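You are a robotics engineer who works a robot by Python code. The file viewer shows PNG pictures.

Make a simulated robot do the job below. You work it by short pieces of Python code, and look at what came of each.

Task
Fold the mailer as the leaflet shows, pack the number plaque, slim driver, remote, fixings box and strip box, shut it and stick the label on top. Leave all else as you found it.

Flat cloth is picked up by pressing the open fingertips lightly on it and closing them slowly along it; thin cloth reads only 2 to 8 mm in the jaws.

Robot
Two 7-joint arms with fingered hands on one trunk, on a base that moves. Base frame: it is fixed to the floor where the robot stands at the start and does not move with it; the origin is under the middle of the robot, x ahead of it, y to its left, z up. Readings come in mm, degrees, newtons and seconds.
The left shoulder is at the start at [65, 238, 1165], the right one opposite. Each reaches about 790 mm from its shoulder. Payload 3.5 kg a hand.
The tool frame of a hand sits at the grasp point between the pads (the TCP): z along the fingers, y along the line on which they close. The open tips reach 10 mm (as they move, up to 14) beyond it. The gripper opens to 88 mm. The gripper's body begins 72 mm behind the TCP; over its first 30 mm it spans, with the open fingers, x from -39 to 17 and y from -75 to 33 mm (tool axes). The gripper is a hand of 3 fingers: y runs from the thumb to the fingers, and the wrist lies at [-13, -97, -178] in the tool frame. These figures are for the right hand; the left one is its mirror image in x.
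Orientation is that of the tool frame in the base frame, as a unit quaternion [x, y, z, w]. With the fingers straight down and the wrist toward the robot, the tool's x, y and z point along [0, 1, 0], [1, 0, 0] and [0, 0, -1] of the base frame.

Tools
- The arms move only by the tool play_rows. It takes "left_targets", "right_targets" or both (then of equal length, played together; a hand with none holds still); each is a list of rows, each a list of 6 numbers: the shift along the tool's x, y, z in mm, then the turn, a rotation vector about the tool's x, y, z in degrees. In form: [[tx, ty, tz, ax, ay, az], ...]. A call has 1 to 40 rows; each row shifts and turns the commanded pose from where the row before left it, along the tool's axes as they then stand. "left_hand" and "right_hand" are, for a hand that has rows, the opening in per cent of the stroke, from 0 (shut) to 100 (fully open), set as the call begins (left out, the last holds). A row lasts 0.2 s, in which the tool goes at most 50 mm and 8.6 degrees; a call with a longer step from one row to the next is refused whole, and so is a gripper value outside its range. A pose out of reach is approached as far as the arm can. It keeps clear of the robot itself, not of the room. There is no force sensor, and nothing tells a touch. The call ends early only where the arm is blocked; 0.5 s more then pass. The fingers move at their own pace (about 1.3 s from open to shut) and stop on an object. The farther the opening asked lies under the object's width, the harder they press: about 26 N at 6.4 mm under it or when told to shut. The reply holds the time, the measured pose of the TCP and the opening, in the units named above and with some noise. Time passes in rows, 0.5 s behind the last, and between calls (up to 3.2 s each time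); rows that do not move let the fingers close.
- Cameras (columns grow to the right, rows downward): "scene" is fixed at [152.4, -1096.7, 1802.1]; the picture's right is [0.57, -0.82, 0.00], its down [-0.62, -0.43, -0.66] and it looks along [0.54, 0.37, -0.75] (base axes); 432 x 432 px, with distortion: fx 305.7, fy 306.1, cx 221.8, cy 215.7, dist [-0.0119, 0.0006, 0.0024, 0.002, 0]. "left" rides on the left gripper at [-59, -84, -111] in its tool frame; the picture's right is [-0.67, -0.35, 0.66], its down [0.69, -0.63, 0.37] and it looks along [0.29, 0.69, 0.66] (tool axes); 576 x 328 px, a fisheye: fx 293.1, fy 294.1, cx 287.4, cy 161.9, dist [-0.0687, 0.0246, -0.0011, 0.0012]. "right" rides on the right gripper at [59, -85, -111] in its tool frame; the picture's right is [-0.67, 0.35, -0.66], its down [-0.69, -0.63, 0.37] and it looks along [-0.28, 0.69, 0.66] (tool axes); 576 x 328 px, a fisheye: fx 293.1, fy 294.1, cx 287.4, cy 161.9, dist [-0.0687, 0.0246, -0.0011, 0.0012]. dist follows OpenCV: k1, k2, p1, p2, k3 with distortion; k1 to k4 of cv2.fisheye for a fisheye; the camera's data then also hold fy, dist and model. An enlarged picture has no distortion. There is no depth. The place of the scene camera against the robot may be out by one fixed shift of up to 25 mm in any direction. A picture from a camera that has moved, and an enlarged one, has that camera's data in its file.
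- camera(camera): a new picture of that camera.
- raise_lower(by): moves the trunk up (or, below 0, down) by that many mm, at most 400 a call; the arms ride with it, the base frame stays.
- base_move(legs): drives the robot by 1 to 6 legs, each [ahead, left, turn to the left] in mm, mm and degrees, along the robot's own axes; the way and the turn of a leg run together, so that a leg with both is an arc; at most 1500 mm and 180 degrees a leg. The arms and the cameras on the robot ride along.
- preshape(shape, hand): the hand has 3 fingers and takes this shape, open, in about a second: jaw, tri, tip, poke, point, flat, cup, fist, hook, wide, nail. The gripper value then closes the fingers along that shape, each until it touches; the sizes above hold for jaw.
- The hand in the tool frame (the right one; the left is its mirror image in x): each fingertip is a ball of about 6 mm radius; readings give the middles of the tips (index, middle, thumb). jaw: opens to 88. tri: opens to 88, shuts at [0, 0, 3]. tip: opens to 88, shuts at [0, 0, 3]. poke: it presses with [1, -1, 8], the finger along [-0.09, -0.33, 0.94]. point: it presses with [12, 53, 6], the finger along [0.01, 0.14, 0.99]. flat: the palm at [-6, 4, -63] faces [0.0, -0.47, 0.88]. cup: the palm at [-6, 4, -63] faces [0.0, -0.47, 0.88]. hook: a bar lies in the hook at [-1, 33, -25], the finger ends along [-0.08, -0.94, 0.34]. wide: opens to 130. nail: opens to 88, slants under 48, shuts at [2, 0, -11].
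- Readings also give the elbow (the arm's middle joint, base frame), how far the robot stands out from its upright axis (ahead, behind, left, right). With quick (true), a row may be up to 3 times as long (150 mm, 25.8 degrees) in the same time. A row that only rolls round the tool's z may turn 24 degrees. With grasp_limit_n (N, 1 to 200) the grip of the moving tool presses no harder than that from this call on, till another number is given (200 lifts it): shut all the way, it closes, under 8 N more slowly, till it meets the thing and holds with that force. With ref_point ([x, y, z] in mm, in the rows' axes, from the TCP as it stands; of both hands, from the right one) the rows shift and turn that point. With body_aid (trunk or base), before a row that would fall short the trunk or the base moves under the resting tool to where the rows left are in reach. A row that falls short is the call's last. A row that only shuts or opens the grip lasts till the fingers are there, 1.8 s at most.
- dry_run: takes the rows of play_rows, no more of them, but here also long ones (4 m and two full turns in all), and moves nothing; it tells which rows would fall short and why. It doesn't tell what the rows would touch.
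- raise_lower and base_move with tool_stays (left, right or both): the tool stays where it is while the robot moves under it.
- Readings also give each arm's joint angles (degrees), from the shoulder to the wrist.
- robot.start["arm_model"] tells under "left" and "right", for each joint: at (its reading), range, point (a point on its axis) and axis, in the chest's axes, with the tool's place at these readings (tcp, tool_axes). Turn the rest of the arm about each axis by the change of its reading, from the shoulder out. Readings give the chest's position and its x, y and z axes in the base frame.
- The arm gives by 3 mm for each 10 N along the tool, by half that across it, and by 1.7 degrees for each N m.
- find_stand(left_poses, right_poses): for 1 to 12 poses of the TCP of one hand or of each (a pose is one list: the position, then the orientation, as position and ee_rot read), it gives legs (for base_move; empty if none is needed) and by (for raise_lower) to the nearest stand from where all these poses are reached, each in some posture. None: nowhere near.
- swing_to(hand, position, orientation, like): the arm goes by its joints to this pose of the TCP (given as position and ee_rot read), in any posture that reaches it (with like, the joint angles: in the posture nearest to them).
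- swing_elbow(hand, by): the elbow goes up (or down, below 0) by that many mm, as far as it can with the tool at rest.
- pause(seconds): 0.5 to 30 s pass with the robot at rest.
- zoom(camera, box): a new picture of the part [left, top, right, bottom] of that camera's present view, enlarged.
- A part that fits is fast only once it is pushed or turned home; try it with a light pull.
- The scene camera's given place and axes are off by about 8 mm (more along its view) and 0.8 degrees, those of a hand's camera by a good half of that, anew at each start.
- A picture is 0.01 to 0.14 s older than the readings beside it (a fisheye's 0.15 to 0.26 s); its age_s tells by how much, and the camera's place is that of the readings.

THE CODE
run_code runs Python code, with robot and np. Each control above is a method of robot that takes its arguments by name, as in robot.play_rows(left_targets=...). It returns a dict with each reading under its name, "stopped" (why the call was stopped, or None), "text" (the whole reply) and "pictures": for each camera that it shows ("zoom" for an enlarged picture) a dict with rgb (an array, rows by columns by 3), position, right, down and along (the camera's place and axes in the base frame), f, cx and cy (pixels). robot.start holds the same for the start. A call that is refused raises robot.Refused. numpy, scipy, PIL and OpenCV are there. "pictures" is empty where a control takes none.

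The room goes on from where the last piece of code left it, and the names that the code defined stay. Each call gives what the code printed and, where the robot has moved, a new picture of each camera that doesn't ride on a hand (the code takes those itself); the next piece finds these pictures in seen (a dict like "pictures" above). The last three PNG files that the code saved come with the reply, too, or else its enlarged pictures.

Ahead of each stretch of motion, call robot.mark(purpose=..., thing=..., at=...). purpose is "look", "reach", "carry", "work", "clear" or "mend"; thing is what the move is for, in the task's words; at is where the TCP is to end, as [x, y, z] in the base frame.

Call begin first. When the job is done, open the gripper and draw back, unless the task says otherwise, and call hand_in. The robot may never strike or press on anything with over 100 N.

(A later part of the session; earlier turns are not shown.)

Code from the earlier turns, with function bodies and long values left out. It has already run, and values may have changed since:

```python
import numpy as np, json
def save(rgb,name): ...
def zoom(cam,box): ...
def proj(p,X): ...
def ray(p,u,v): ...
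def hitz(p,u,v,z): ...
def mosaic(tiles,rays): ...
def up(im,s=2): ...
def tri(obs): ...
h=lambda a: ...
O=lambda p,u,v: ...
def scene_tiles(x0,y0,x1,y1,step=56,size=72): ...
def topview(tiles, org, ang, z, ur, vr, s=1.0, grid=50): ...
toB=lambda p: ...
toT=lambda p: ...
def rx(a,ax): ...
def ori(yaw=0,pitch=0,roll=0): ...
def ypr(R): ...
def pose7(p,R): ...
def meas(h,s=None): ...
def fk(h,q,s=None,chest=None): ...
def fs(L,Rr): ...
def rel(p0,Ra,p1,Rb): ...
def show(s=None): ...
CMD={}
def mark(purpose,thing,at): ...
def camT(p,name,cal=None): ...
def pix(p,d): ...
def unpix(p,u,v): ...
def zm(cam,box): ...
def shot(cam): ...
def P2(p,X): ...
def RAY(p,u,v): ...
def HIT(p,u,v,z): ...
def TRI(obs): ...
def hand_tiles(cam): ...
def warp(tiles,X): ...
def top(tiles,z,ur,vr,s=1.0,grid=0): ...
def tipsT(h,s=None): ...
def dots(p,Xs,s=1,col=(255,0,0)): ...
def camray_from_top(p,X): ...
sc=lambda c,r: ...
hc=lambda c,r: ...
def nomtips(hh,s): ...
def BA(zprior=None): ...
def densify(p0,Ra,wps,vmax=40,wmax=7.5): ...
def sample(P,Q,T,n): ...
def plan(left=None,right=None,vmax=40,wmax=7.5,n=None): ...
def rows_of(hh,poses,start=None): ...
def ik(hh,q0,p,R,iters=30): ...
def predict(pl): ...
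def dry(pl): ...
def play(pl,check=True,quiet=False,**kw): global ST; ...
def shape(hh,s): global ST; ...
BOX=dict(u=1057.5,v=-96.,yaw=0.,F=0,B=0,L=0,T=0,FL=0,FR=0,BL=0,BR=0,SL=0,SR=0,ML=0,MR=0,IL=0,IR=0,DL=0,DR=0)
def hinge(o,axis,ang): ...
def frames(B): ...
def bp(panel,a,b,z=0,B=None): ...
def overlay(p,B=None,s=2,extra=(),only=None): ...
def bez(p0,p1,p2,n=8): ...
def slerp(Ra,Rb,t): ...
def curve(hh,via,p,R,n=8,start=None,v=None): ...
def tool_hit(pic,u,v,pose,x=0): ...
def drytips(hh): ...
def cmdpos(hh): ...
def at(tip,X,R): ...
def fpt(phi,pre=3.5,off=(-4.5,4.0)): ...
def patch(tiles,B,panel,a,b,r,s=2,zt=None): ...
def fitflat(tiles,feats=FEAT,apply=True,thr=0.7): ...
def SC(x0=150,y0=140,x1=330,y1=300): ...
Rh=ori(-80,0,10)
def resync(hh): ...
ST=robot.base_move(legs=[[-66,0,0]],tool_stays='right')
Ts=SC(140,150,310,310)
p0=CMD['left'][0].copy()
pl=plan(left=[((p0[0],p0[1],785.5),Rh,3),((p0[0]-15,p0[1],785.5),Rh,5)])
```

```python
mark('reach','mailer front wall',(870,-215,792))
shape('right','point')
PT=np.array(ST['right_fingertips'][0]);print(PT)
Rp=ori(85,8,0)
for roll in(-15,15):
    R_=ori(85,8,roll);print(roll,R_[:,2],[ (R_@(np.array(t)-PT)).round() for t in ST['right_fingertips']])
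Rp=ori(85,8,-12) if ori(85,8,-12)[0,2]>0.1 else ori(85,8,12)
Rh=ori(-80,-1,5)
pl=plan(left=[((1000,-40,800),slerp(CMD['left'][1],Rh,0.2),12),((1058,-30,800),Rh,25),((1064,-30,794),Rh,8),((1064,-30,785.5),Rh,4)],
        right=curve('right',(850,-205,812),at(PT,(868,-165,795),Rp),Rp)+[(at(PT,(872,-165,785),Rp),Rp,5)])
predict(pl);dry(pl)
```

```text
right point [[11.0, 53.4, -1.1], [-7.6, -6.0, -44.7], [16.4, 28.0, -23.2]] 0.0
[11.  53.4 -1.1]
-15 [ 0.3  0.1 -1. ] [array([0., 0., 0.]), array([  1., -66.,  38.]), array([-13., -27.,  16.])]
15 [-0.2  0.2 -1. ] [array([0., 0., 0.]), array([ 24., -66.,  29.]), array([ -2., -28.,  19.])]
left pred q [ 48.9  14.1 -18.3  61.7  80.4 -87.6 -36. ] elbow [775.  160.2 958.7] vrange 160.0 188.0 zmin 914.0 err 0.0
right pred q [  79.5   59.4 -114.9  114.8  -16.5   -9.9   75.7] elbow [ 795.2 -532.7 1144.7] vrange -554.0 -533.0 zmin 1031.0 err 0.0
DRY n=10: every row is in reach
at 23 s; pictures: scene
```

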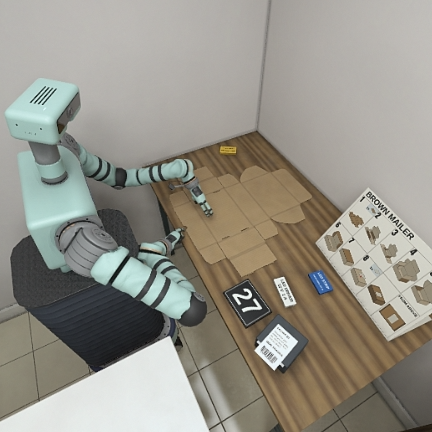

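```python
pl=plan(left=[((1000,-40,800),slerp(CMD['left'][1],Rh,0.2),12),((1058,-30,800),Rh,25),((1064,-30,794),Rh,8),((1064,-30,785.5),Rh,4)],
        right=[(at(PT,(868,-165,800),Rp),Rp),(at(PT,(872,-165,784),Rp),Rp,6)])
play(pl)
print(ST['right_fingertips'],tipsT('right'),ST['left_fingertips'],tipsT('left'))
fitflat(SC(140,150,310,310))
save(overlay(shot('right'),extra=tipsT('right')),'a.png')
save(overlay(zm('scene',[150,190,230,270]),extra=tipsT('right')),'b.png')
```

```text
DRY n=11: every row is in reach
left [1064.1  -28.9  791. ] [-79.9   0.5   5.4] w 87.0 jaw  err(meas-cmd) [0.1 1.1 5.5] [-1.4 -0.7  0.1] 
    elbow [773.5 166.3 955.6] q [47.8, 15.2, -18.3, 64.4, 81.8, -87.2, -35.7]
right [ 878.1 -218.3  778. ] [ 84.9   8.1 -11.9] w 0.0 point  err(meas-cmd) [-0.2  0.5  0.2] [ 0.1  0.1 -0.1] 
    elbow [ 796.5 -536.9 1146. ] q [79.2, 59.7, -114.5, 115.6, -13.3, -10.5, 72.6]
t 25.6 base [ 496.2 -105.9] 0.1 chest [ 502.  -108.9 1163.1] [-239.0, 215.0] [605.0, 262.0, 345.0, 505.0]
[[11.8, 53.9, -0.5], [-7.4, -6.5, -48.0], [14.4, 25.9, -23.1]] [[ 871.3 -163.9  783.7]
 [ 874.3 -231.3  825.1]
 [ 861.4 -193.9  801.1]] [[-5.9, 49.4, 1.5], [8.8, 49.7, 3.2], [-0.3, -51.1, 0.6]] [[1067.2  -78.6  789.4]
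 [1081.8  -76.3  789.1]
 [1054.9   21.3  789.9]]
fit [1058.17, -94.92, 0.51] n 11 max res 0.6
at 26 s; pictures: scene, a.png, b.png
```

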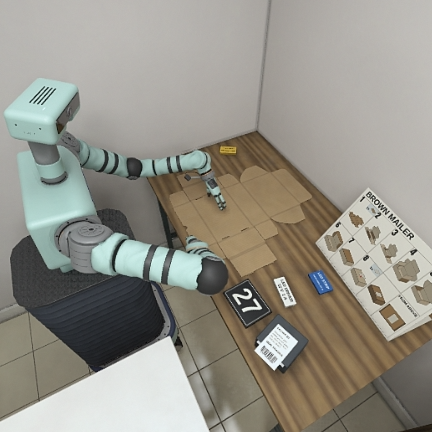

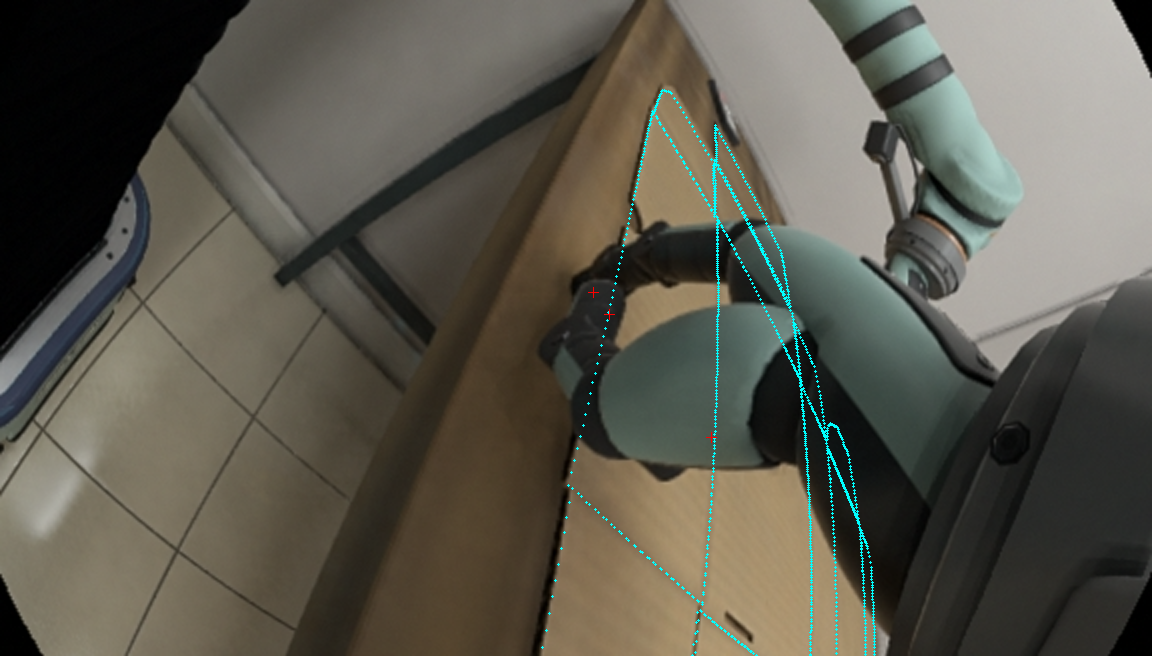

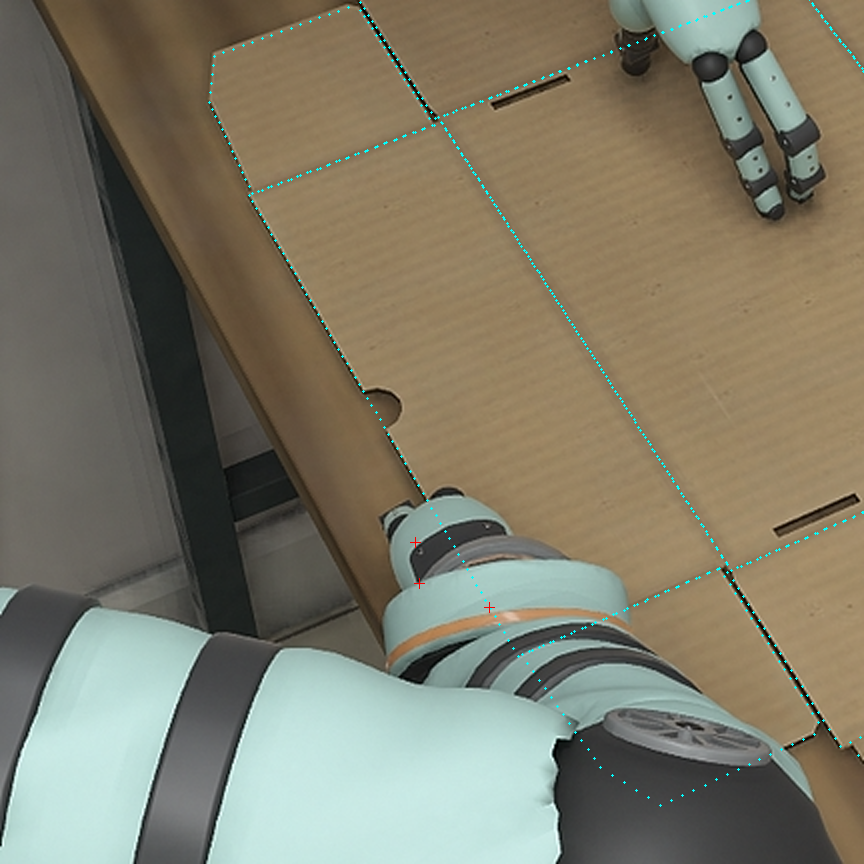

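```python
PT=np.array([11.6,53.6,-0.6])
HU=972.3;HZ=780.3
def fpt(phi,pre=5.,off=(-5.2,3.5)):
    a=np.radians(phi);return (HU-(88-pre)*np.cos(a)+off[0],-165,HZ+(88-pre)*np.sin(a)+off[1])
pl=plan(right=[(at(PT,(879,-165,783),Rp),Rp,5),(at(PT,(884,-165,783.3),Rp),Rp,3)]+[(at(PT,fpt(ph),Rp),Rp,3 if ph<8 else 7) for ph in range(2,26,2)])
mark('work','mailer front wall',pl['right'][-1][0])
play(pl)
print(ST['right_fingertips'],tipsT('right'))
save(overlay(shot('right'),extra=tipsT('right')),'a.png')
save(overlay(zm('scene',[150,190,230,270]),extra=tipsT('right')),'b.png')
```

```text
DRY n=10: every row is in reach
left [1064.5  -30.5  790.3] [-79.8   0.7   5.4] w 80.8 jaw  err(meas-cmd) [ 0.5 -0.5  4.8] [-1.6 -0.7  0.2] 
    elbow [767.7 164.1 953.9] q [47.7, 15.2, -18.3, 64.7, 81.7, -87.1, -35.5]
right [ 897.4 -217.2  811.7] [ 85.1   7.9 -12.1] w 80.5 point  err(meas-cmd) [-0.6  1.9 -0.2] [-0.1 -0.1  0.1] 
    elbow [ 801.3 -530.4 1179.6] q [87.1, 60.9, -117.2, 116.7, -9.6, -7.8, 72.9]
t 28.1 base [ 496.2 -105.9] 0.1 chest [ 503.2 -109.1 1163. ] [-239.0, 215.0] [605.0, 262.0, 345.0, 500.0]
[[10.6, 52.3, -0.2], [-7.4, -6.5, -48.0], [14.4, 25.9, -23.1]] [[ 891.5 -164.4  816.9]
 [ 893.5 -230.   858.8]
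 [ 880.5 -192.7  834.7]]
at 29 s; pictures: scene, a.png, b.png
```

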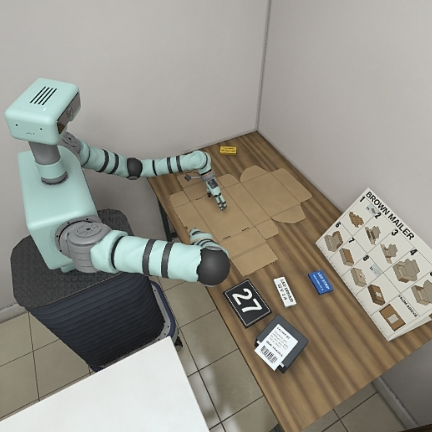

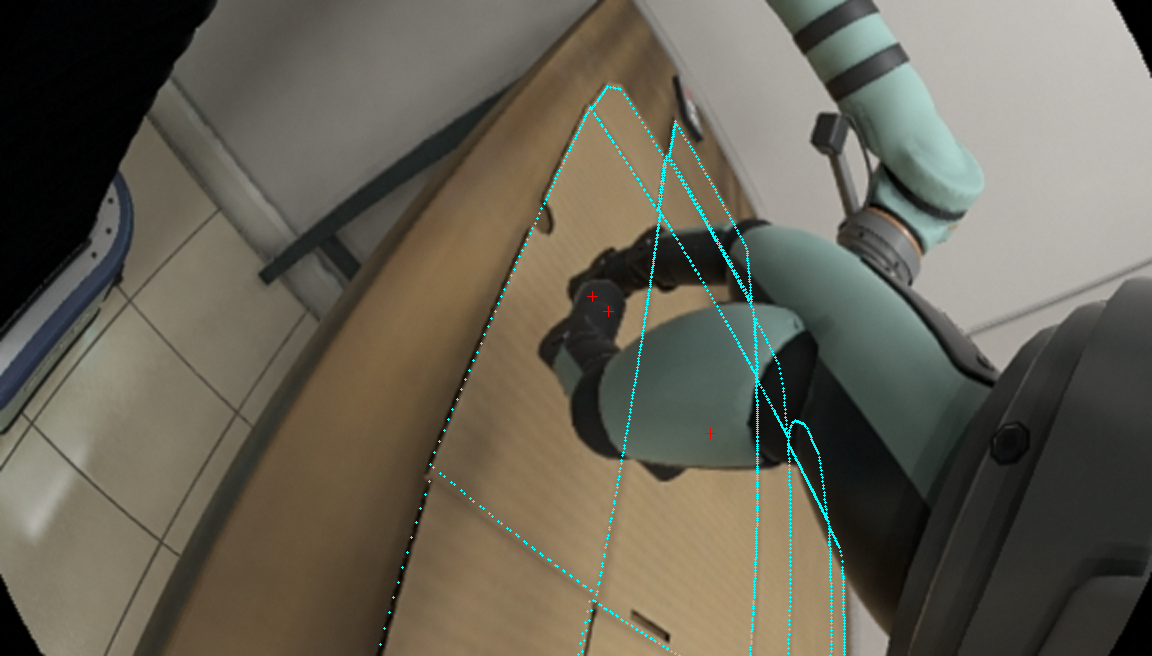

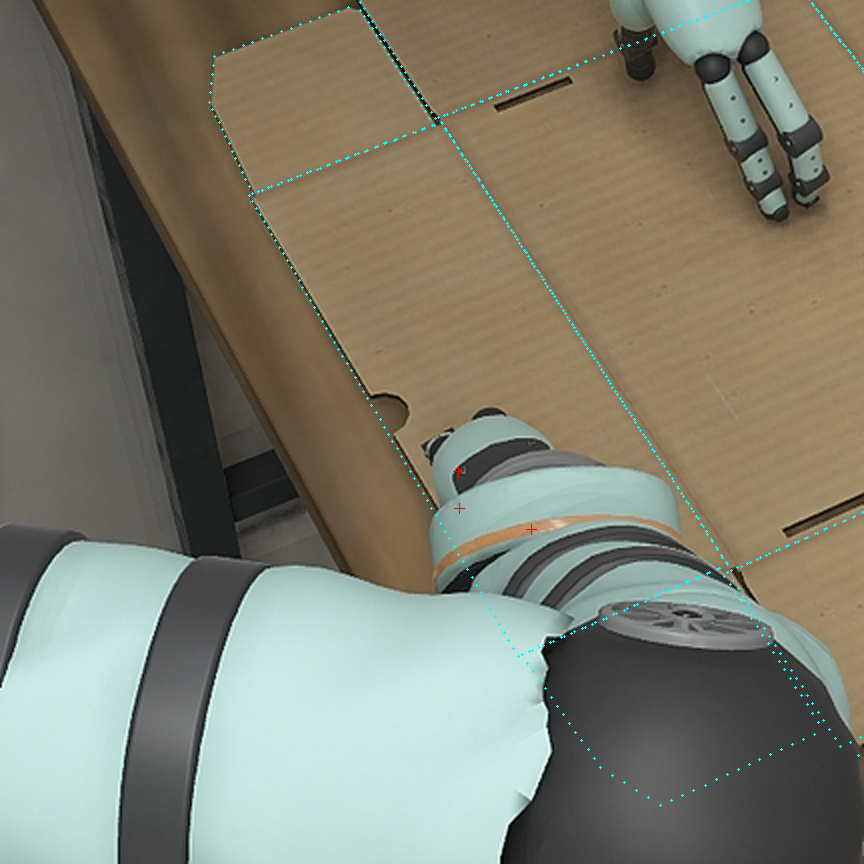

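```python
fitflat(SC(140,150,310,310))
TJ=np.array([0,-50.1,1.2])
Rh2=ori(-80,10,0); th=CMD['left'][0]+CMD['left'][1]@TJ; print(th)
Rp2=ori(70,8,-8)
pl=plan(left=[(at(TJ,(th[0],th[1],785),Rh2),Rh2,20,4)],right=[(at(PT,(922,-200,800),Rp2),Rp2,25),(at(PT,(926,-205,783.5),Rp2),Rp2,7)])
mark('mend','mailer',pl['right'][-1][0])
play(pl,quiet=True)
sh=lambda hh,d,v=8:[(CMD[hh][0]+np.array(d,float),CMD[hh][1],v)]
pl=plan(left=sh('left',(-20,0,0),7),right=sh('right',(-20,0,0),7))
mark('work','mailer',pl['right'][-1][0])
play(pl)
print(tipsT('right'),tipsT('left'))
BOX['u']-=10
fitflat(SC(140,150,310,310))
save(overlay(zm('scene',[150,150,290,290]),extra=tipsT('right')),'b.png')
```

```text
fit [1059.84, -96.02, 1.04] n 11 max res 1.9
[1055.4   19.4  785.2]
DRY n=5: every row is in reach
DRY n=3: every row is in reach
left [1046.1  -28.4  798.6] [-80.3  10.2   0.5] w 75.9 jaw  err(meas-cmd) [2.2 0.6 3.7] [-0.1 -0.5 -0.2] 
    elbow [756.3 178.5 944.8] q [44.0, 16.3, -14.0, 67.1, 92.5, -89.7, -37.7]
right [ 899.1 -259.5  779.8] [69.8  8.7 -8.2] w 0.0 point  err(meas-cmd) [ 0.4 -0.5  2.7] [ 0.6 -0.4 -0.2] 
    elbow [ 774.1 -559.7 1144. ] q [76.3, 65.5, -112.1, 115.5, -13.0, -13.9, 83.1]
t 34.6 base [ 496.3 -105.9] 0.1 chest [ 503.7 -109.6 1162.6] [-239.0, 215.0] [598.0, 262.0, 355.0, 530.0]
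[[ 909.4 -206.5  787.3]
 [ 894.8 -272.6  826.8]
 [ 890.3 -232.4  804.3]] [[1049.1  -77.8  805.4]
 [1063.   -75.7  804.1]
 [1039.1   14.9  789.3]]
fit [1058.27, -96.08, 1.02] n 12 max res 1.7
at 37 s; pictures: scene, b.png
```

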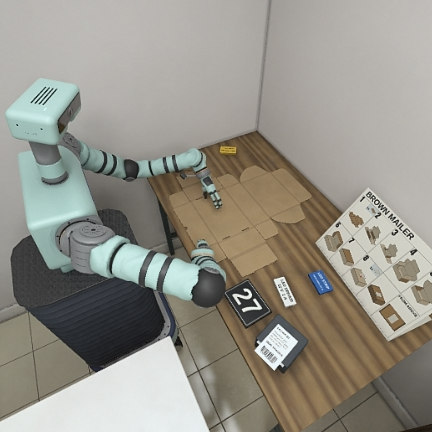

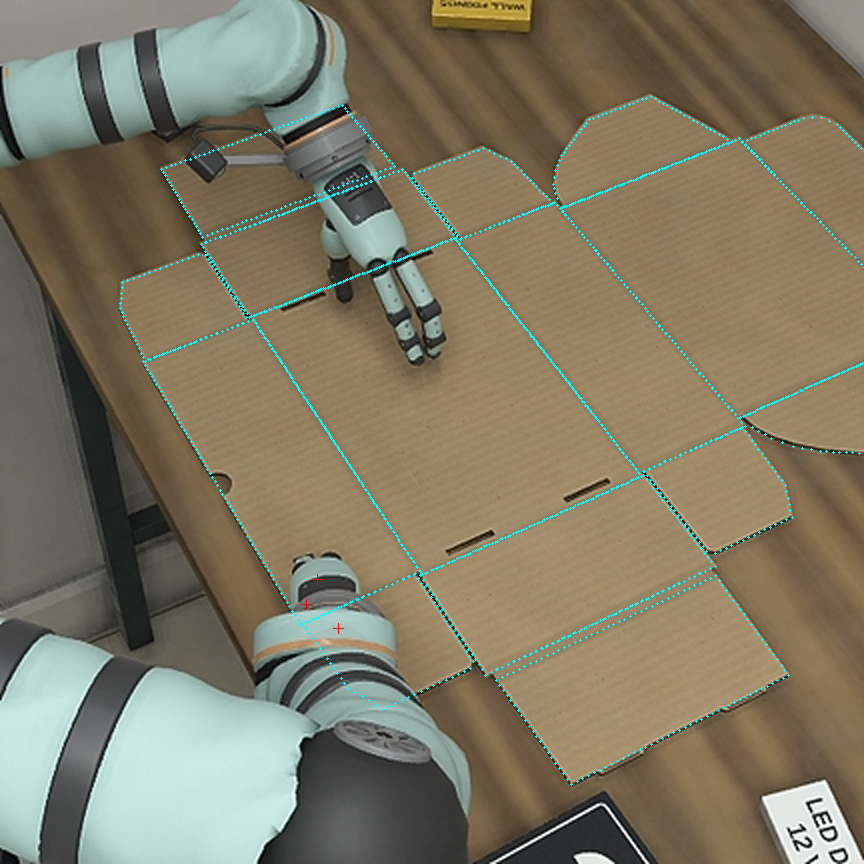

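```python
Rl=ori(-30,10,0);Rr=ori(35,2,0)
lp=CMD['left'][0];rp=CMD['right'][0]
pl=plan(left=[(lp+[3,3,14],CMD['left'][1],14),(at(TJ,(1150,165,800),Rl),Rl),(at(TJ,(1156,168,792),Rl),Rl,10),(at(TJ,(1152,168,785),Rl),Rl,7)],
        right=[(rp+[3,-3,14],CMD['right'][1],14),(at(PT,(1156,-356,800),Rr),Rr),(at(PT,(1163,-360,791),Rr),Rr,10),(at(PT,(1159,-360,783.5),Rr),Rr,7)])
predict(pl)
mark('mend','mailer',pl['right'][-1][0])
play(pl,quiet=True)
pl=plan(left=[(at(TJ,(1083,168,785),Rl),Rl,13)],right=[(at(PT,(1081,-360,783.5),Rr),Rr,13)])
mark('work','mailer',pl['right'][-1][0])
play(pl)
print(tipsT('right'),tipsT('left'))
BOX.update(u=993,yaw=0)
fitflat(SC(140,150,310,310))
save(overlay(zm('scene',[140,150,300,310]),extra=tipsT('right')),'b.png')
```

```text
left pred q [ 58.8  22.1  -3.5  30.4  70.6 -53.7 -34.2] elbow [ 812.   192.5 1015.1] vrange 180.0 202.0 zmin 948.0 err 0.0
right pred q [  84.6   49.  -124.    56.7    1.2   20.6   97. ] elbow [ 827.5 -485.7 1142.8] vrange -558.0 -484.0 zmin 1143.0 err 0.001
DRY n=10: every row is in reach
DRY n=6: every row is in reach
left [1125.2  143.8  795.6] [-29.9  10.2  -0.2] w 81.5 jaw  err(meas-cmd) [-0.3  0.3  0.7] [-0.3 -0.1  0. ] 
    elbow [731.3 232.4 940. ] q [37.9, 25.2, -4.3, 68.9, 65.8, -65.0, -12.0]
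right [1042.4 -401.4  782.3] [34.8  2.2 -0.2] w 0.0 point  err(meas-cmd) [-1.4 -1.2  1.3] [-0.1 -0.3 -0.2] 
    elbow [ 790.2 -546.6 1176.6] q [85.9, 63.9, -121.6, 85.7, 6.8, 1.8, 92.9]
t 41.2 base [ 496.2 -105.9] 0.1 chest [ 504.5 -109.5 1162.3] [-239.0, 215.0] [693.0, 262.0, 407.0, 513.0]
[[1079.9 -362.2  784. ]
 [1039.7 -412.1  830. ]
 [1054.6 -375.3  806.3]] [[1165.1  114.6  802.5]
 [1172.5  126.6  801. ]
 [1082.8  168.3  784.9]]
fit [992.93, -95.92, -0.04] n 12 max res 13.8
at 43 s; pictures: scene, b.png
```

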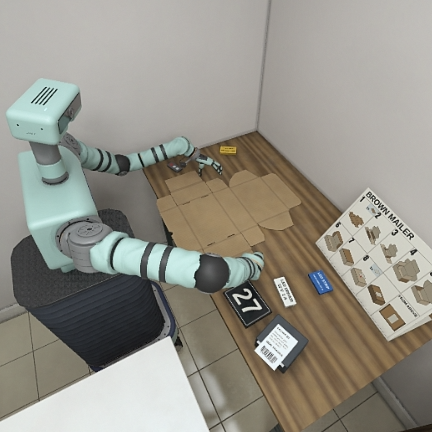

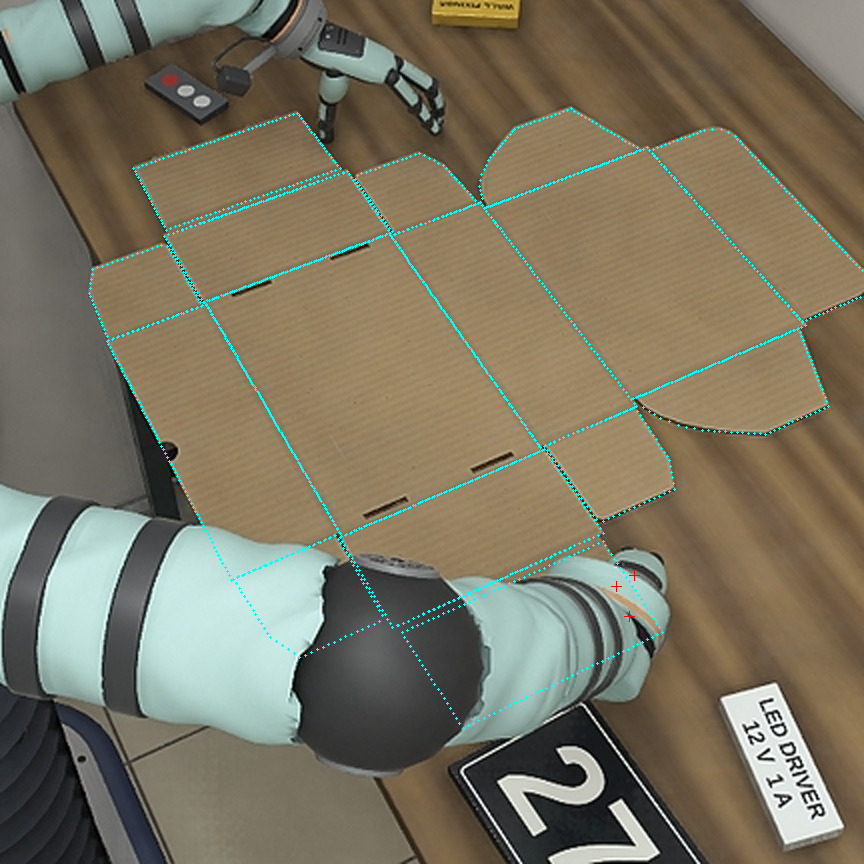

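```python
def ori2(yaw,pitch,roll=0): return ori(yaw,pitch,roll)
TN=np.array([0,-30,-10.9])
for yaw,pitch,vv in((-15,30,-90),(-30,30,-90),(-45,30,-90),(-30,30,-130),(-45,28,-130)):
    Rl=ori(yaw,pitch);Rr=ori(90,8,0)
    pl=plan(left=curve('left',(1050,20,890),at(TN,(808,vv,800),Rl),Rl)+[(at(TN,(807,vv,769),Rl),Rl,20),(at(TN,(830,vv,769),Rl),Rl,15)])
    print(yaw,pitch,vv);predict(pl);dry(pl)
pl=plan(right=[(CMD['right'][0]+[6,0,20],CMD['right'][1]),(at(PT,(1094,-125,803),Rr),Rr),(at(PT,(1094,-125,784),Rr),Rr,7)]);predict(pl);dry(pl)
```

```text
-15 30 -90
left pred q [-17.2  -4.8 -35.9 114.3 -25.3 -36.   29. ] elbow [440.1  88.2 875.7] vrange 87.0 231.0 zmin 856.0 err 0.001
DRY n=13: every row is in reach
-30 30 -90
left pred q [-12.1   2.6 -33.6 116.1   5.5 -36.7   5.5] elbow [462.2 129.5 865.8] vrange 126.0 232.0 zmin 856.0 err 0.001
DRY n=14: every row is in reach
-45 30 -90
left pred q [ -6.1   9.4 -31.8 115.6  34.2 -40.9 -13.6] elbow [493.3 166.8 861.3] vrange 161.0 233.0 zmin 858.0 err 0.0
DRY n=14: every row is in reach
-30 30 -130
left pred q [-10.7  -2.1 -37.6 111.9  -3.6 -36.7  10.9] elbow [470.4 103.5 865.2] vrange 100.0 231.0 zmin 856.0 err 0.0
DRY n=14: every row is in reach
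-45 28 -130
left pred q [ -3.3   4.7 -36.3 112.4  24.3 -43.7  -5.2] elbow [507.7 140.4 857.6] vrange 134.0 232.0 zmin 856.0 err 0.0
DRY n=14: every row is in reach
right pred q [ 76.   -1.2 -95.5   2.  -46.1  95.6  43.3] elbow [ 815.4 -246.4 1035.5] vrange -531.0 -213.0 zmin 1026.0 err 0.072
DRY n=11: right hand would fall short: row 9, 11 (row 9: the arm is stretched; short by 9.0 mm and 1.0 degrees; the last pose is in reach with the trunk moved by -100.0 mm; with body_aid the robot looks for a place from which the rows are in reach)
at 47 s; pictures: scene
```

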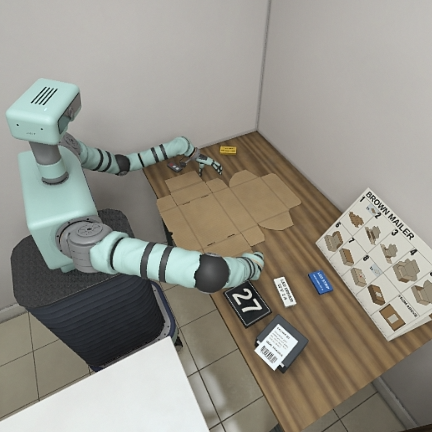

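```python
Rl=ori(-40,30);Rr=ori(72,8,6)
lp=CMD['left'][0]
pl=plan(left=[(lp+[2,-3,15],CMD['left'][1],20)]+curve('left',(1020,0,890),at(TN,(807,-95,800),Rl),Rl,start=(lp+[2,-3,15],CMD['left'][1]))+[(at(TN,(806,-95,769),Rl),Rl,18)],
        right=[(CMD['right'][0]+[6,0,18],CMD['right'][1],20),(at(PT,(1095,-192,803),Rr),Rr),(at(PT,(1095,-196,784),Rr),Rr,7)])
predict(pl)
if dry(pl):
    mark('reach','mailer',pl['left'][-1][0])
    shape('left','nail')
    play(pl,left_hand=52)
    print(ST['left_fingertips'],tipsT('left'),tipsT('right'))
    fitflat(SC(140,150,310,310))
    save(overlay(shot('left'),extra=tipsT('left')),'a.png');save(overlay(shot('right'),extra=tipsT('left')),'b.png')
```

```text
left pred q [-11.6   8.2 -35.3 118.4  20.4 -37.7  -5.6] elbow [462.7 158.2 866.7] vrange 152.0 234.0 zmin 858.0 err 0.0
right pred q [  81.1   32.8 -117.1   40.1  -10.    55.    69. ] elbow [ 847.8 -412.8 1096.8] vrange -538.0 -413.0 zmin 1097.0 err 0.0
DRY n=13: every row is in reach
left nail [[-0.3, 48.7, 2.0], [7.6, -2.9, -34.7], [0.1, -50.1, 1.8]] 87.6
DRY n=13: every row is in reach
left [ 832.6 -114.7  774.8] [-39.6  30.6  -0.3] w 47.3 nail  err(meas-cmd) [2.5 0.5 0.2] [-0.6 -0.3  0.3] 
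    elbow [478.  187.2 864. ] q [-8.5, 13.3, -38.7, 118.7, 13.3, -35.6, 5.9]
right [1090.4 -248.5  776.4] [71.8  8.4  6.1] w 0.0 point  err(meas-cmd) [0.8 1.3 1.7] [ 0.4 -0.  -0.2] 
    elbow [ 850.  -419.6 1102.8] q [81.8, 33.7, -117.2, 42.4, -9.2, 53.6, 69.4]
t 53.0 base [ 496.2 -105.9] 0.1 chest [ 503.4 -109.4 1161.4] [-239.0, 215.0] [641.0, 262.0, 358.0, 382.0]
[[-0.1, 28.5, -11.1], [7.6, -4.0, -39.0], [-1.4, -30.1, -11.7]] [[ 847.2 -126.8  798.9]
 [ 819.7  -93.9  806.3]
 [ 807.2  -95.5  769.6]] [[1095.6 -194.9  787. ]
 [1098.1 -265.   821.9]
 [1086.  -223.8  804.4]]
fit [992.71, -95.91, -0.06] n 10 max res 1.0
at 53 s; pictures: scene, a.png, b.png
```

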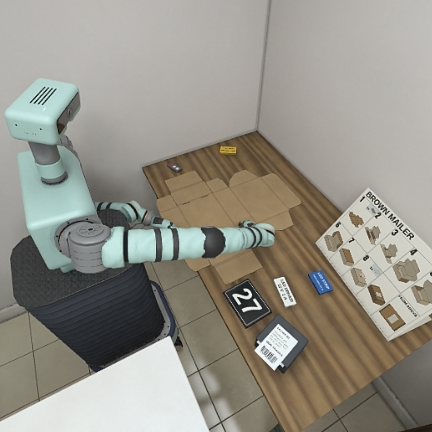

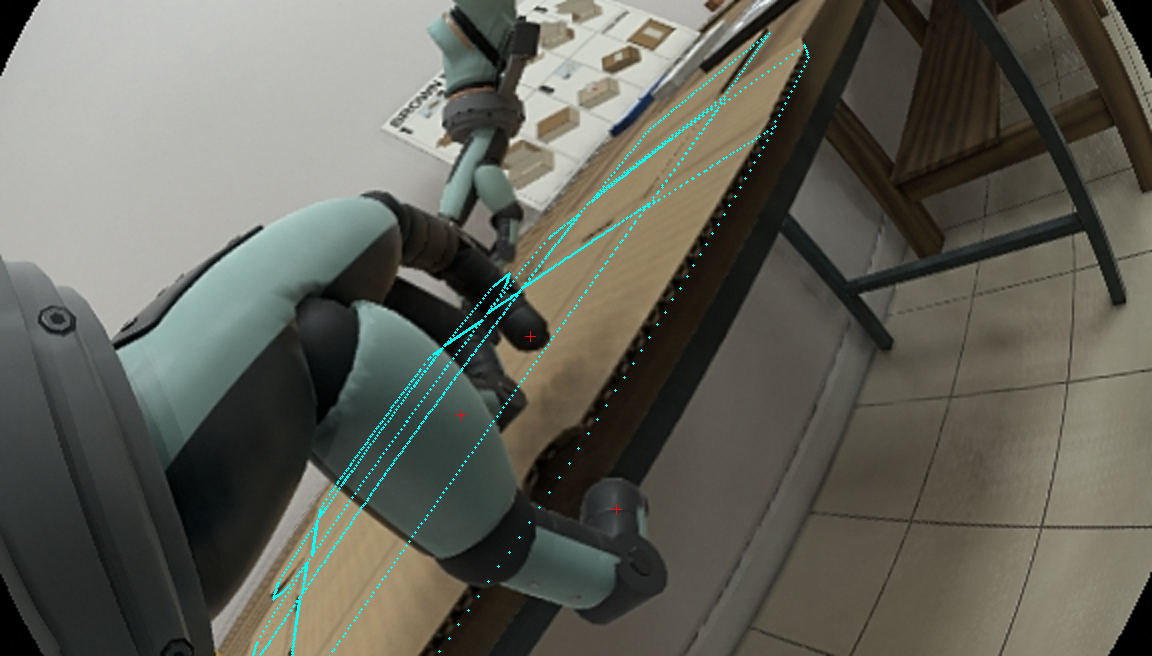

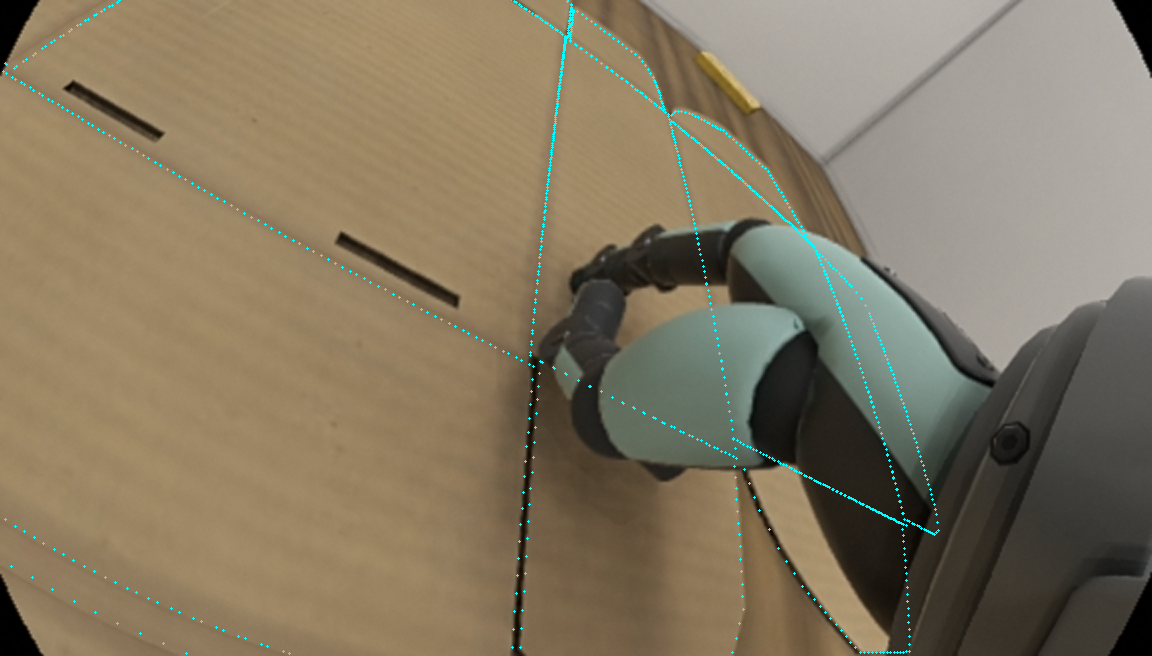

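```python
def arcB(phi,r,off=8.6,v=-70):
    a=np.radians(phi);return (1079.2-r*np.cos(a)-off*np.sin(a),v,780.3+r*np.sin(a)-off*np.cos(a))
wp=[(at(TN,(813,-76,769),Rl),Rl,18),(at(TN,(829,-70,769),Rl),Rl,12)]
for ph in range(2,29,2):
    R_=ori(-40,30-ph*0.25);wp.append((at(TN,arcB(ph,249-ph*0.15),R_),R_,12 if ph<5 else 22))
pl=plan(left=wp)
mark('work','mailer back wall',pl['left'][-1][0])
play(pl)
print(tipsT('left'))
def tilt_frames(B,tilt):
    pass
_frames=frames
def frames(B):
    F=_frames(B)
    if B.get('tilt'):
        M0=F['base'];M=M0@hinge([86.5,0,0],[0,1,0],B['tilt'])@np.linalg.inv(M0)
        F={k:M@v for k,v in F.items()}
    return F
B=dict(BOX,tilt=28,B=28)
save(overlay(zm('scene',[140,140,300,300]),B),'a.png');save(overlay(shot('left'),B),'b.png');save(overlay(shot('right'),B),'c.png')
```

```text
DRY n=9: every row is in reach
left [880.1 -88.5 888.6] [-39.6  23.7  -0.2] w 44.6 nail  err(meas-cmd) [-3.4  2.  -0.7] [-0.6 -0.4  0.3] 
    elbow [574.9 174.4 857.9] q [8.4, 11.5, -29.5, 133.5, 35.3, -79.4, 23.2]
right [1090.1 -249.5  777. ] [71.4  8.6  6.1] w 0.0 point  err(meas-cmd) [0.6 0.3 2.3] [ 0.6 -0.1 -0.6] 
    elbow [ 848.3 -418.9 1108.2] q [81.9, 33.9, -117.0, 42.7, -9.0, 53.3, 69.5]
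t 55.3 base [ 496.2 -105.9] 0.1 chest [ 504.7 -108.8 1162.4] [-239.0, 215.0] [641.0, 262.0, 354.0, 383.0]
[[ 896.7 -102.3  910.2]
 [ 870.1  -70.2  922.7]
 [ 855.6  -69.3  887.2]]
at 55 s; pictures: scene, a.png, b.png, c.png
```

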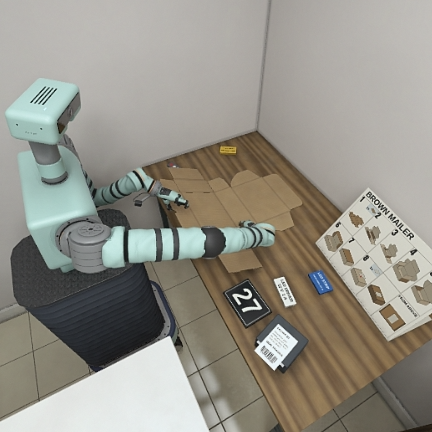

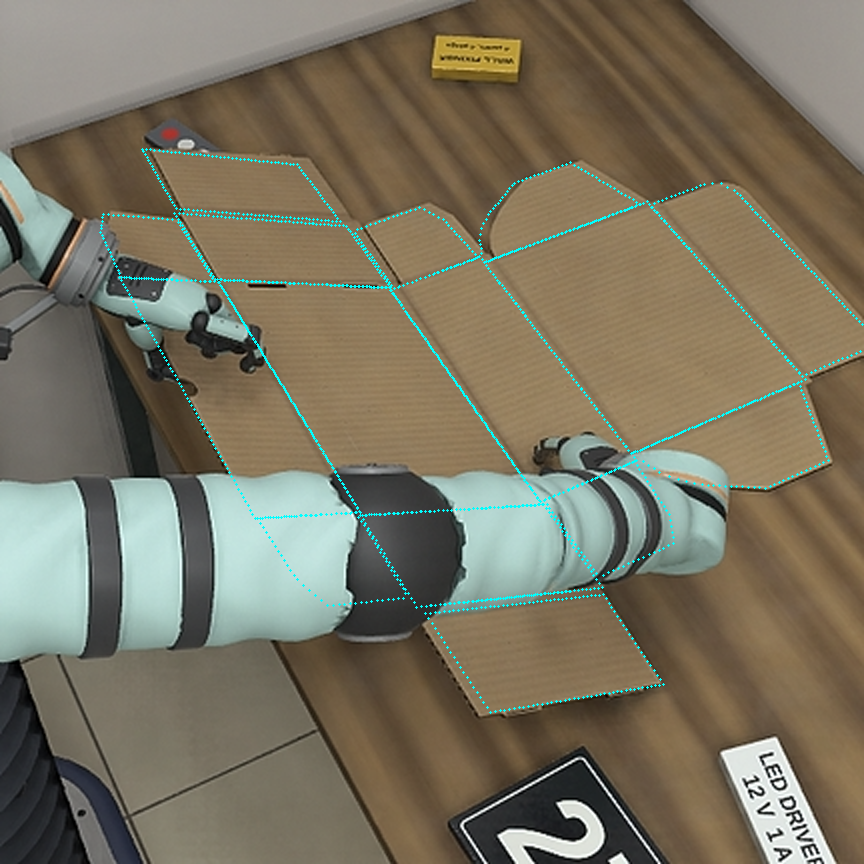

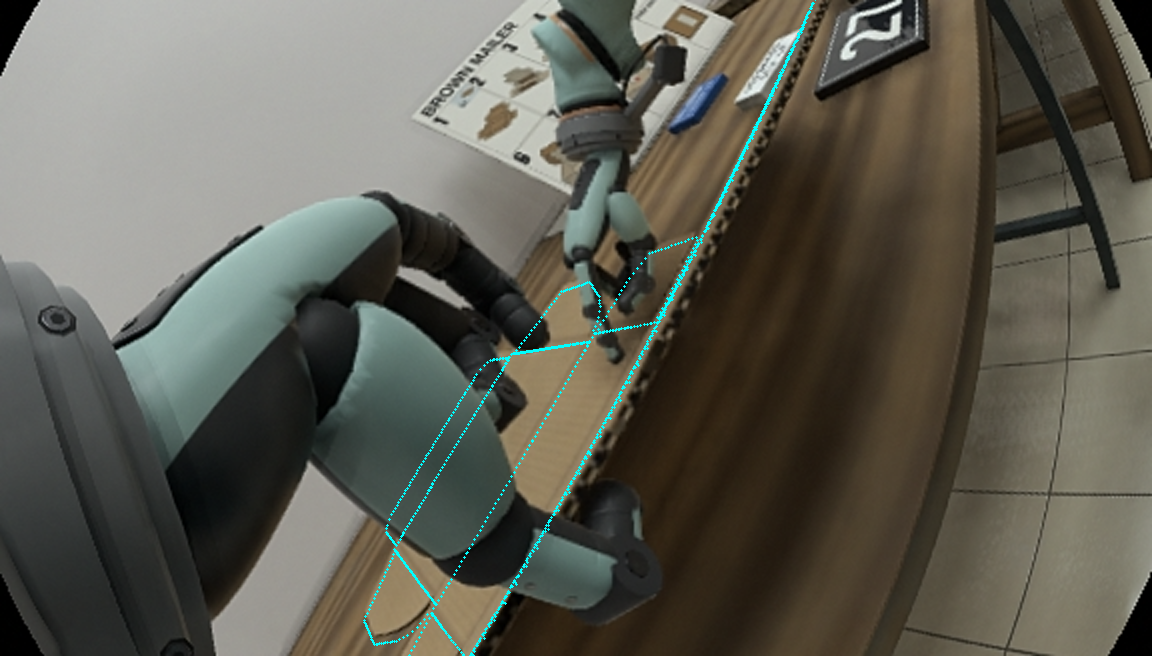

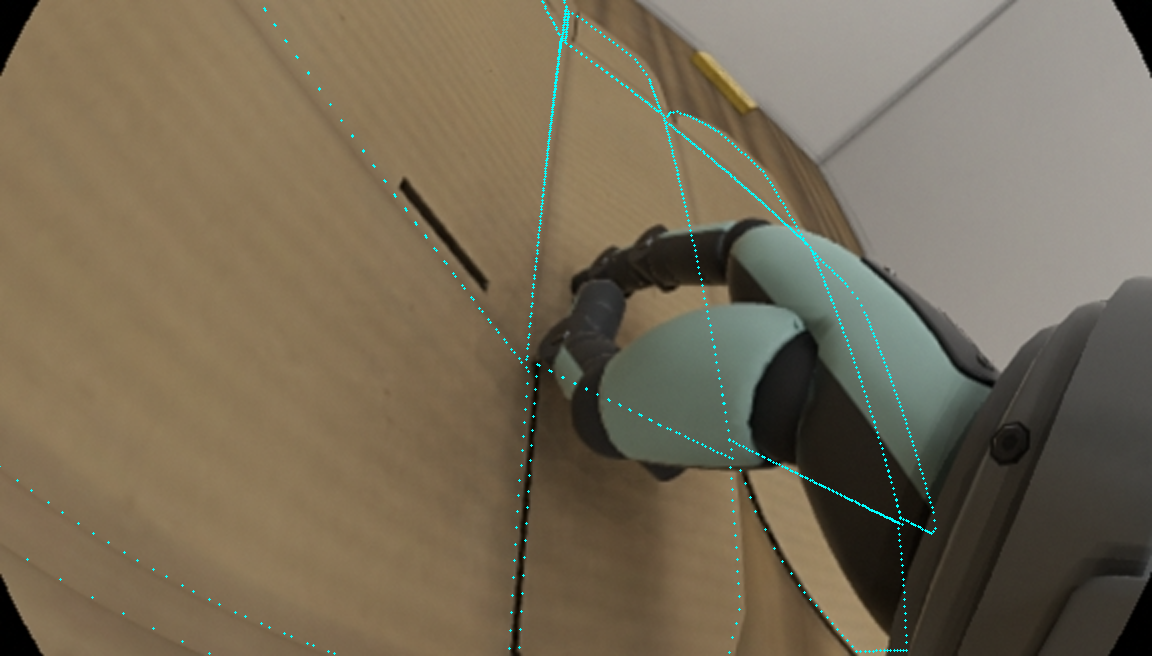

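```python
wp=[]
for ph in range(30,47,2):
    R_=ori(-40,30-ph*0.25);wp.append((at(TN,arcB(ph,247),R_),R_,20))
pl=plan(left=wp)
mark('work','mailer back wall',pl['left'][-1][0])
play(pl)
print(tipsT('left'))
B=dict(BOX,tilt=46,B=46)
save(overlay(zm('scene',[140,130,300,290]),B),'a.png');save(overlay(shot('left'),B),'b.png');save(overlay(shot('right'),B),'c.png')
```

```text
DRY n=4: every row is in reach
left [923.6 -89.4 952.3] [-39.6  18.9  -0.3] w 45.6 nail  err(meas-cmd) [-2.3  1.1  1.1] [-0.5 -0.1  0.3] 
    elbow [683.3 175.  889.5] q [28.2, 13.4, -25.2, 131.0, 51.8, -100.9, 41.1]
right [1090.5 -249.7  777.3] [71.4  8.6  6.1] w 0.0 point  err(meas-cmd) [0.9 0.1 2.6] [ 0.6 -0.1 -0.6] 
    elbow [ 847.4 -417.5 1100.4] q [82.0, 34.2, -117.0, 43.1, -8.9, 53.0, 69.6]
t 56.6 base [ 496.2 -105.9] 0.1 chest [ 505.1 -109.3 1162.5] [-239.0, 215.0] [642.0, 262.0, 353.0, 384.0]
[[ 941.5 -104.3  972. ]
 [ 915.9  -72.9  987.8]
 [ 899.2  -70.1  953.5]]
at 57 s; pictures: scene, a.png, b.png, c.png
```

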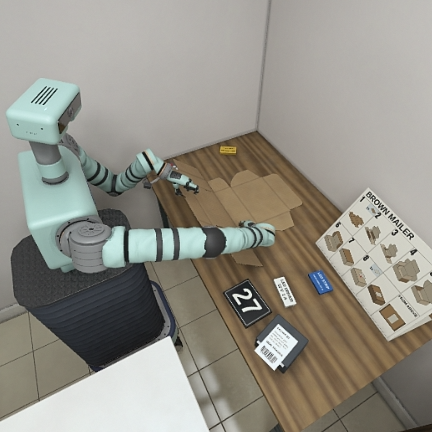

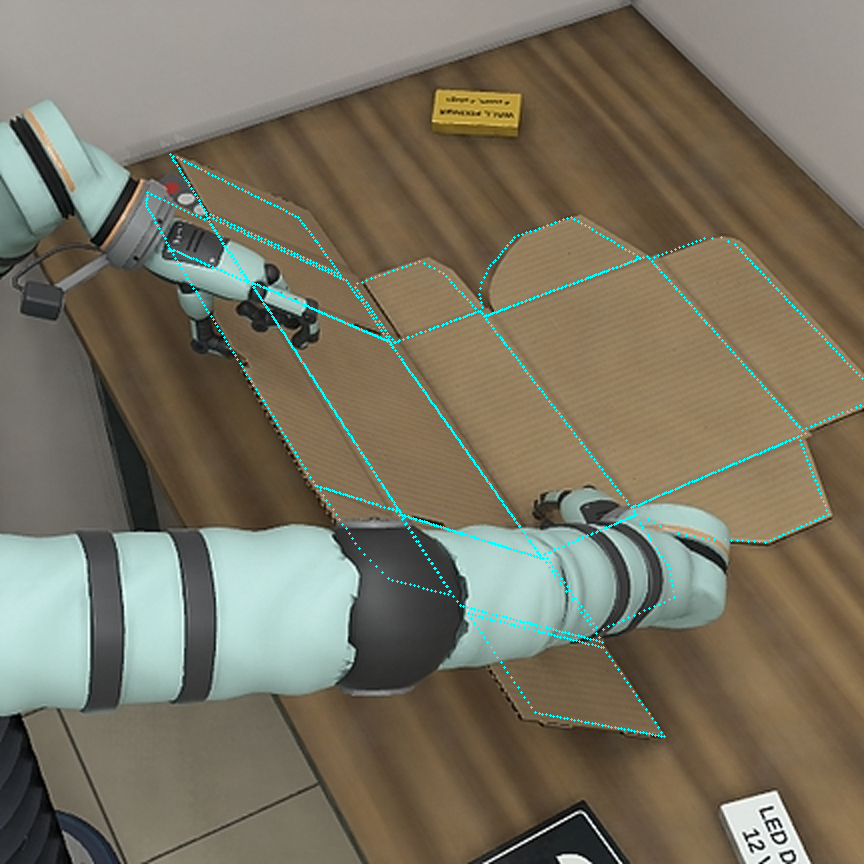

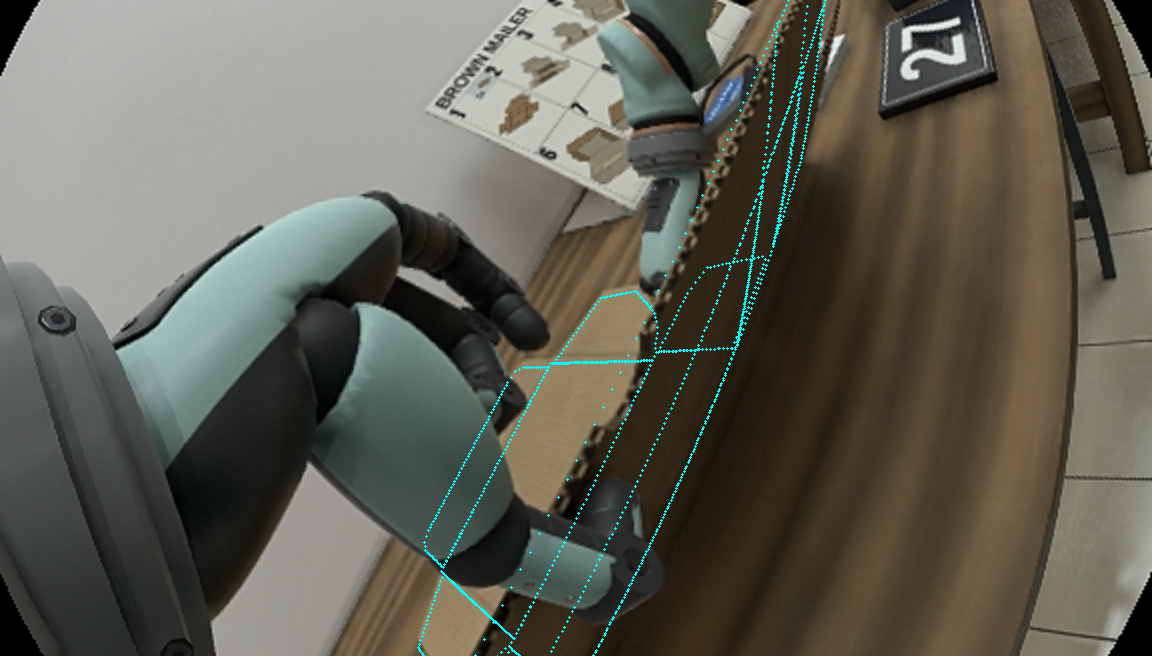

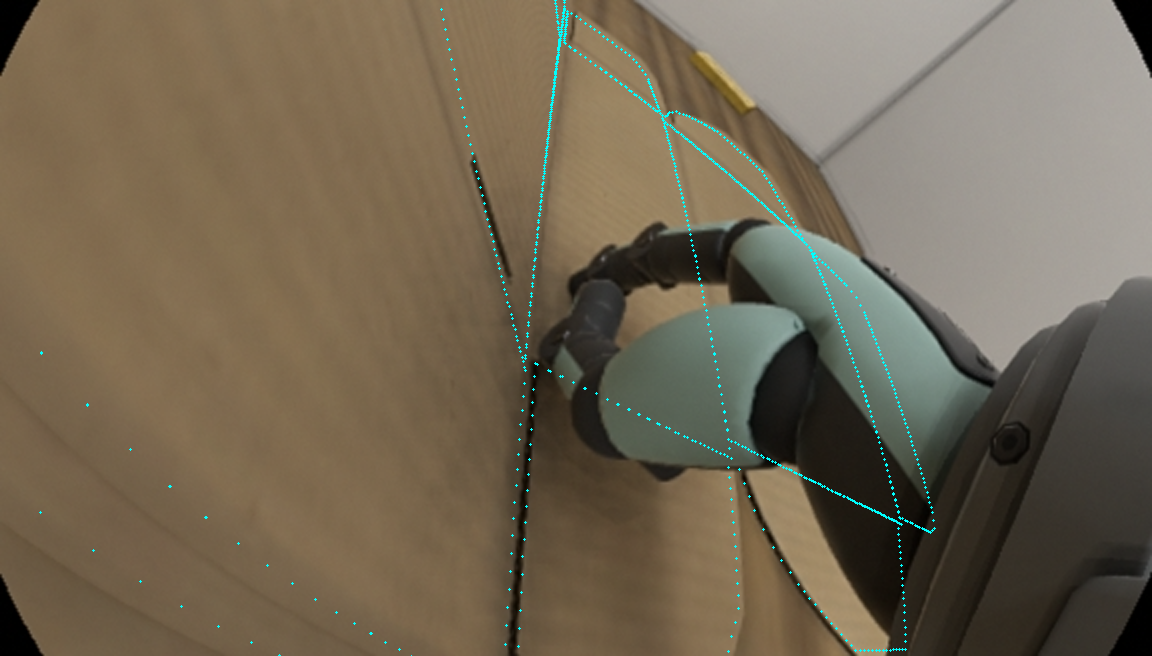

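```python
wp=[]
for ph in range(44,7,-2):
    R_=ori(-40,30-ph*0.25);wp.append((at(TN,arcB(ph,247.5),R_),R_,20))
Rr2=ori(80,8,6)
rp=CMD['right'][0]
pl=plan(left=wp,right=[(rp,Rr,20,1.2),(rp+[0,0,25],Rr,20),(at(PT,(1050,-190,838),Rr2),Rr2,18),(at(PT,(1015,-185,830),Rr2),Rr2,14)])
mark('work','mailer back wall',pl['left'][-1][0])
play(pl)
print(tipsT('left'))
B=dict(BOX,tilt=13,B=40)
save(overlay(zm('scene',[140,130,310,300]),B),'a.png');save(overlay(shot('left'),B),'b.png');save(overlay(shot('right'),B),'c.png')
```

```text
DRY n=8: every row is in reach
left [856.6 -90.1 809.3] [-39.9  28.7   0.1] w 45.7 nail  err(meas-cmd) [-0.6  0.2 -1.4] [-0.4 -0.6  0.1] 
    elbow [527.5 223.4 869.4] q [0.2, 21.3, -38.6, 125.1, 17.0, -46.9, 20.1]
right [1016.5 -238.2  821.9] [79.8  8.   5.9] w 0.0 point  err(meas-cmd) [-0.6  0.9  1.2] [ 0.  -0.1 -0.2] 
    elbow [ 836.4 -469.5 1175.2] q [91.4, 48.4, -118.9, 76.3, -10.4, 39.6, 72.3]
t 58.7 base [ 496.2 -105.9] 0.1 chest [ 504.7 -109.3 1162.5] [-239.0, 215.0] [584.0, 262.0, 404.0, 442.0]
[[ 871.6 -102.8  832.7]
 [ 844.4  -70.1  841.6]
 [ 833.2  -69.4  804.2]]
at 59 s; pictures: scene, a.png, b.png, c.png
```

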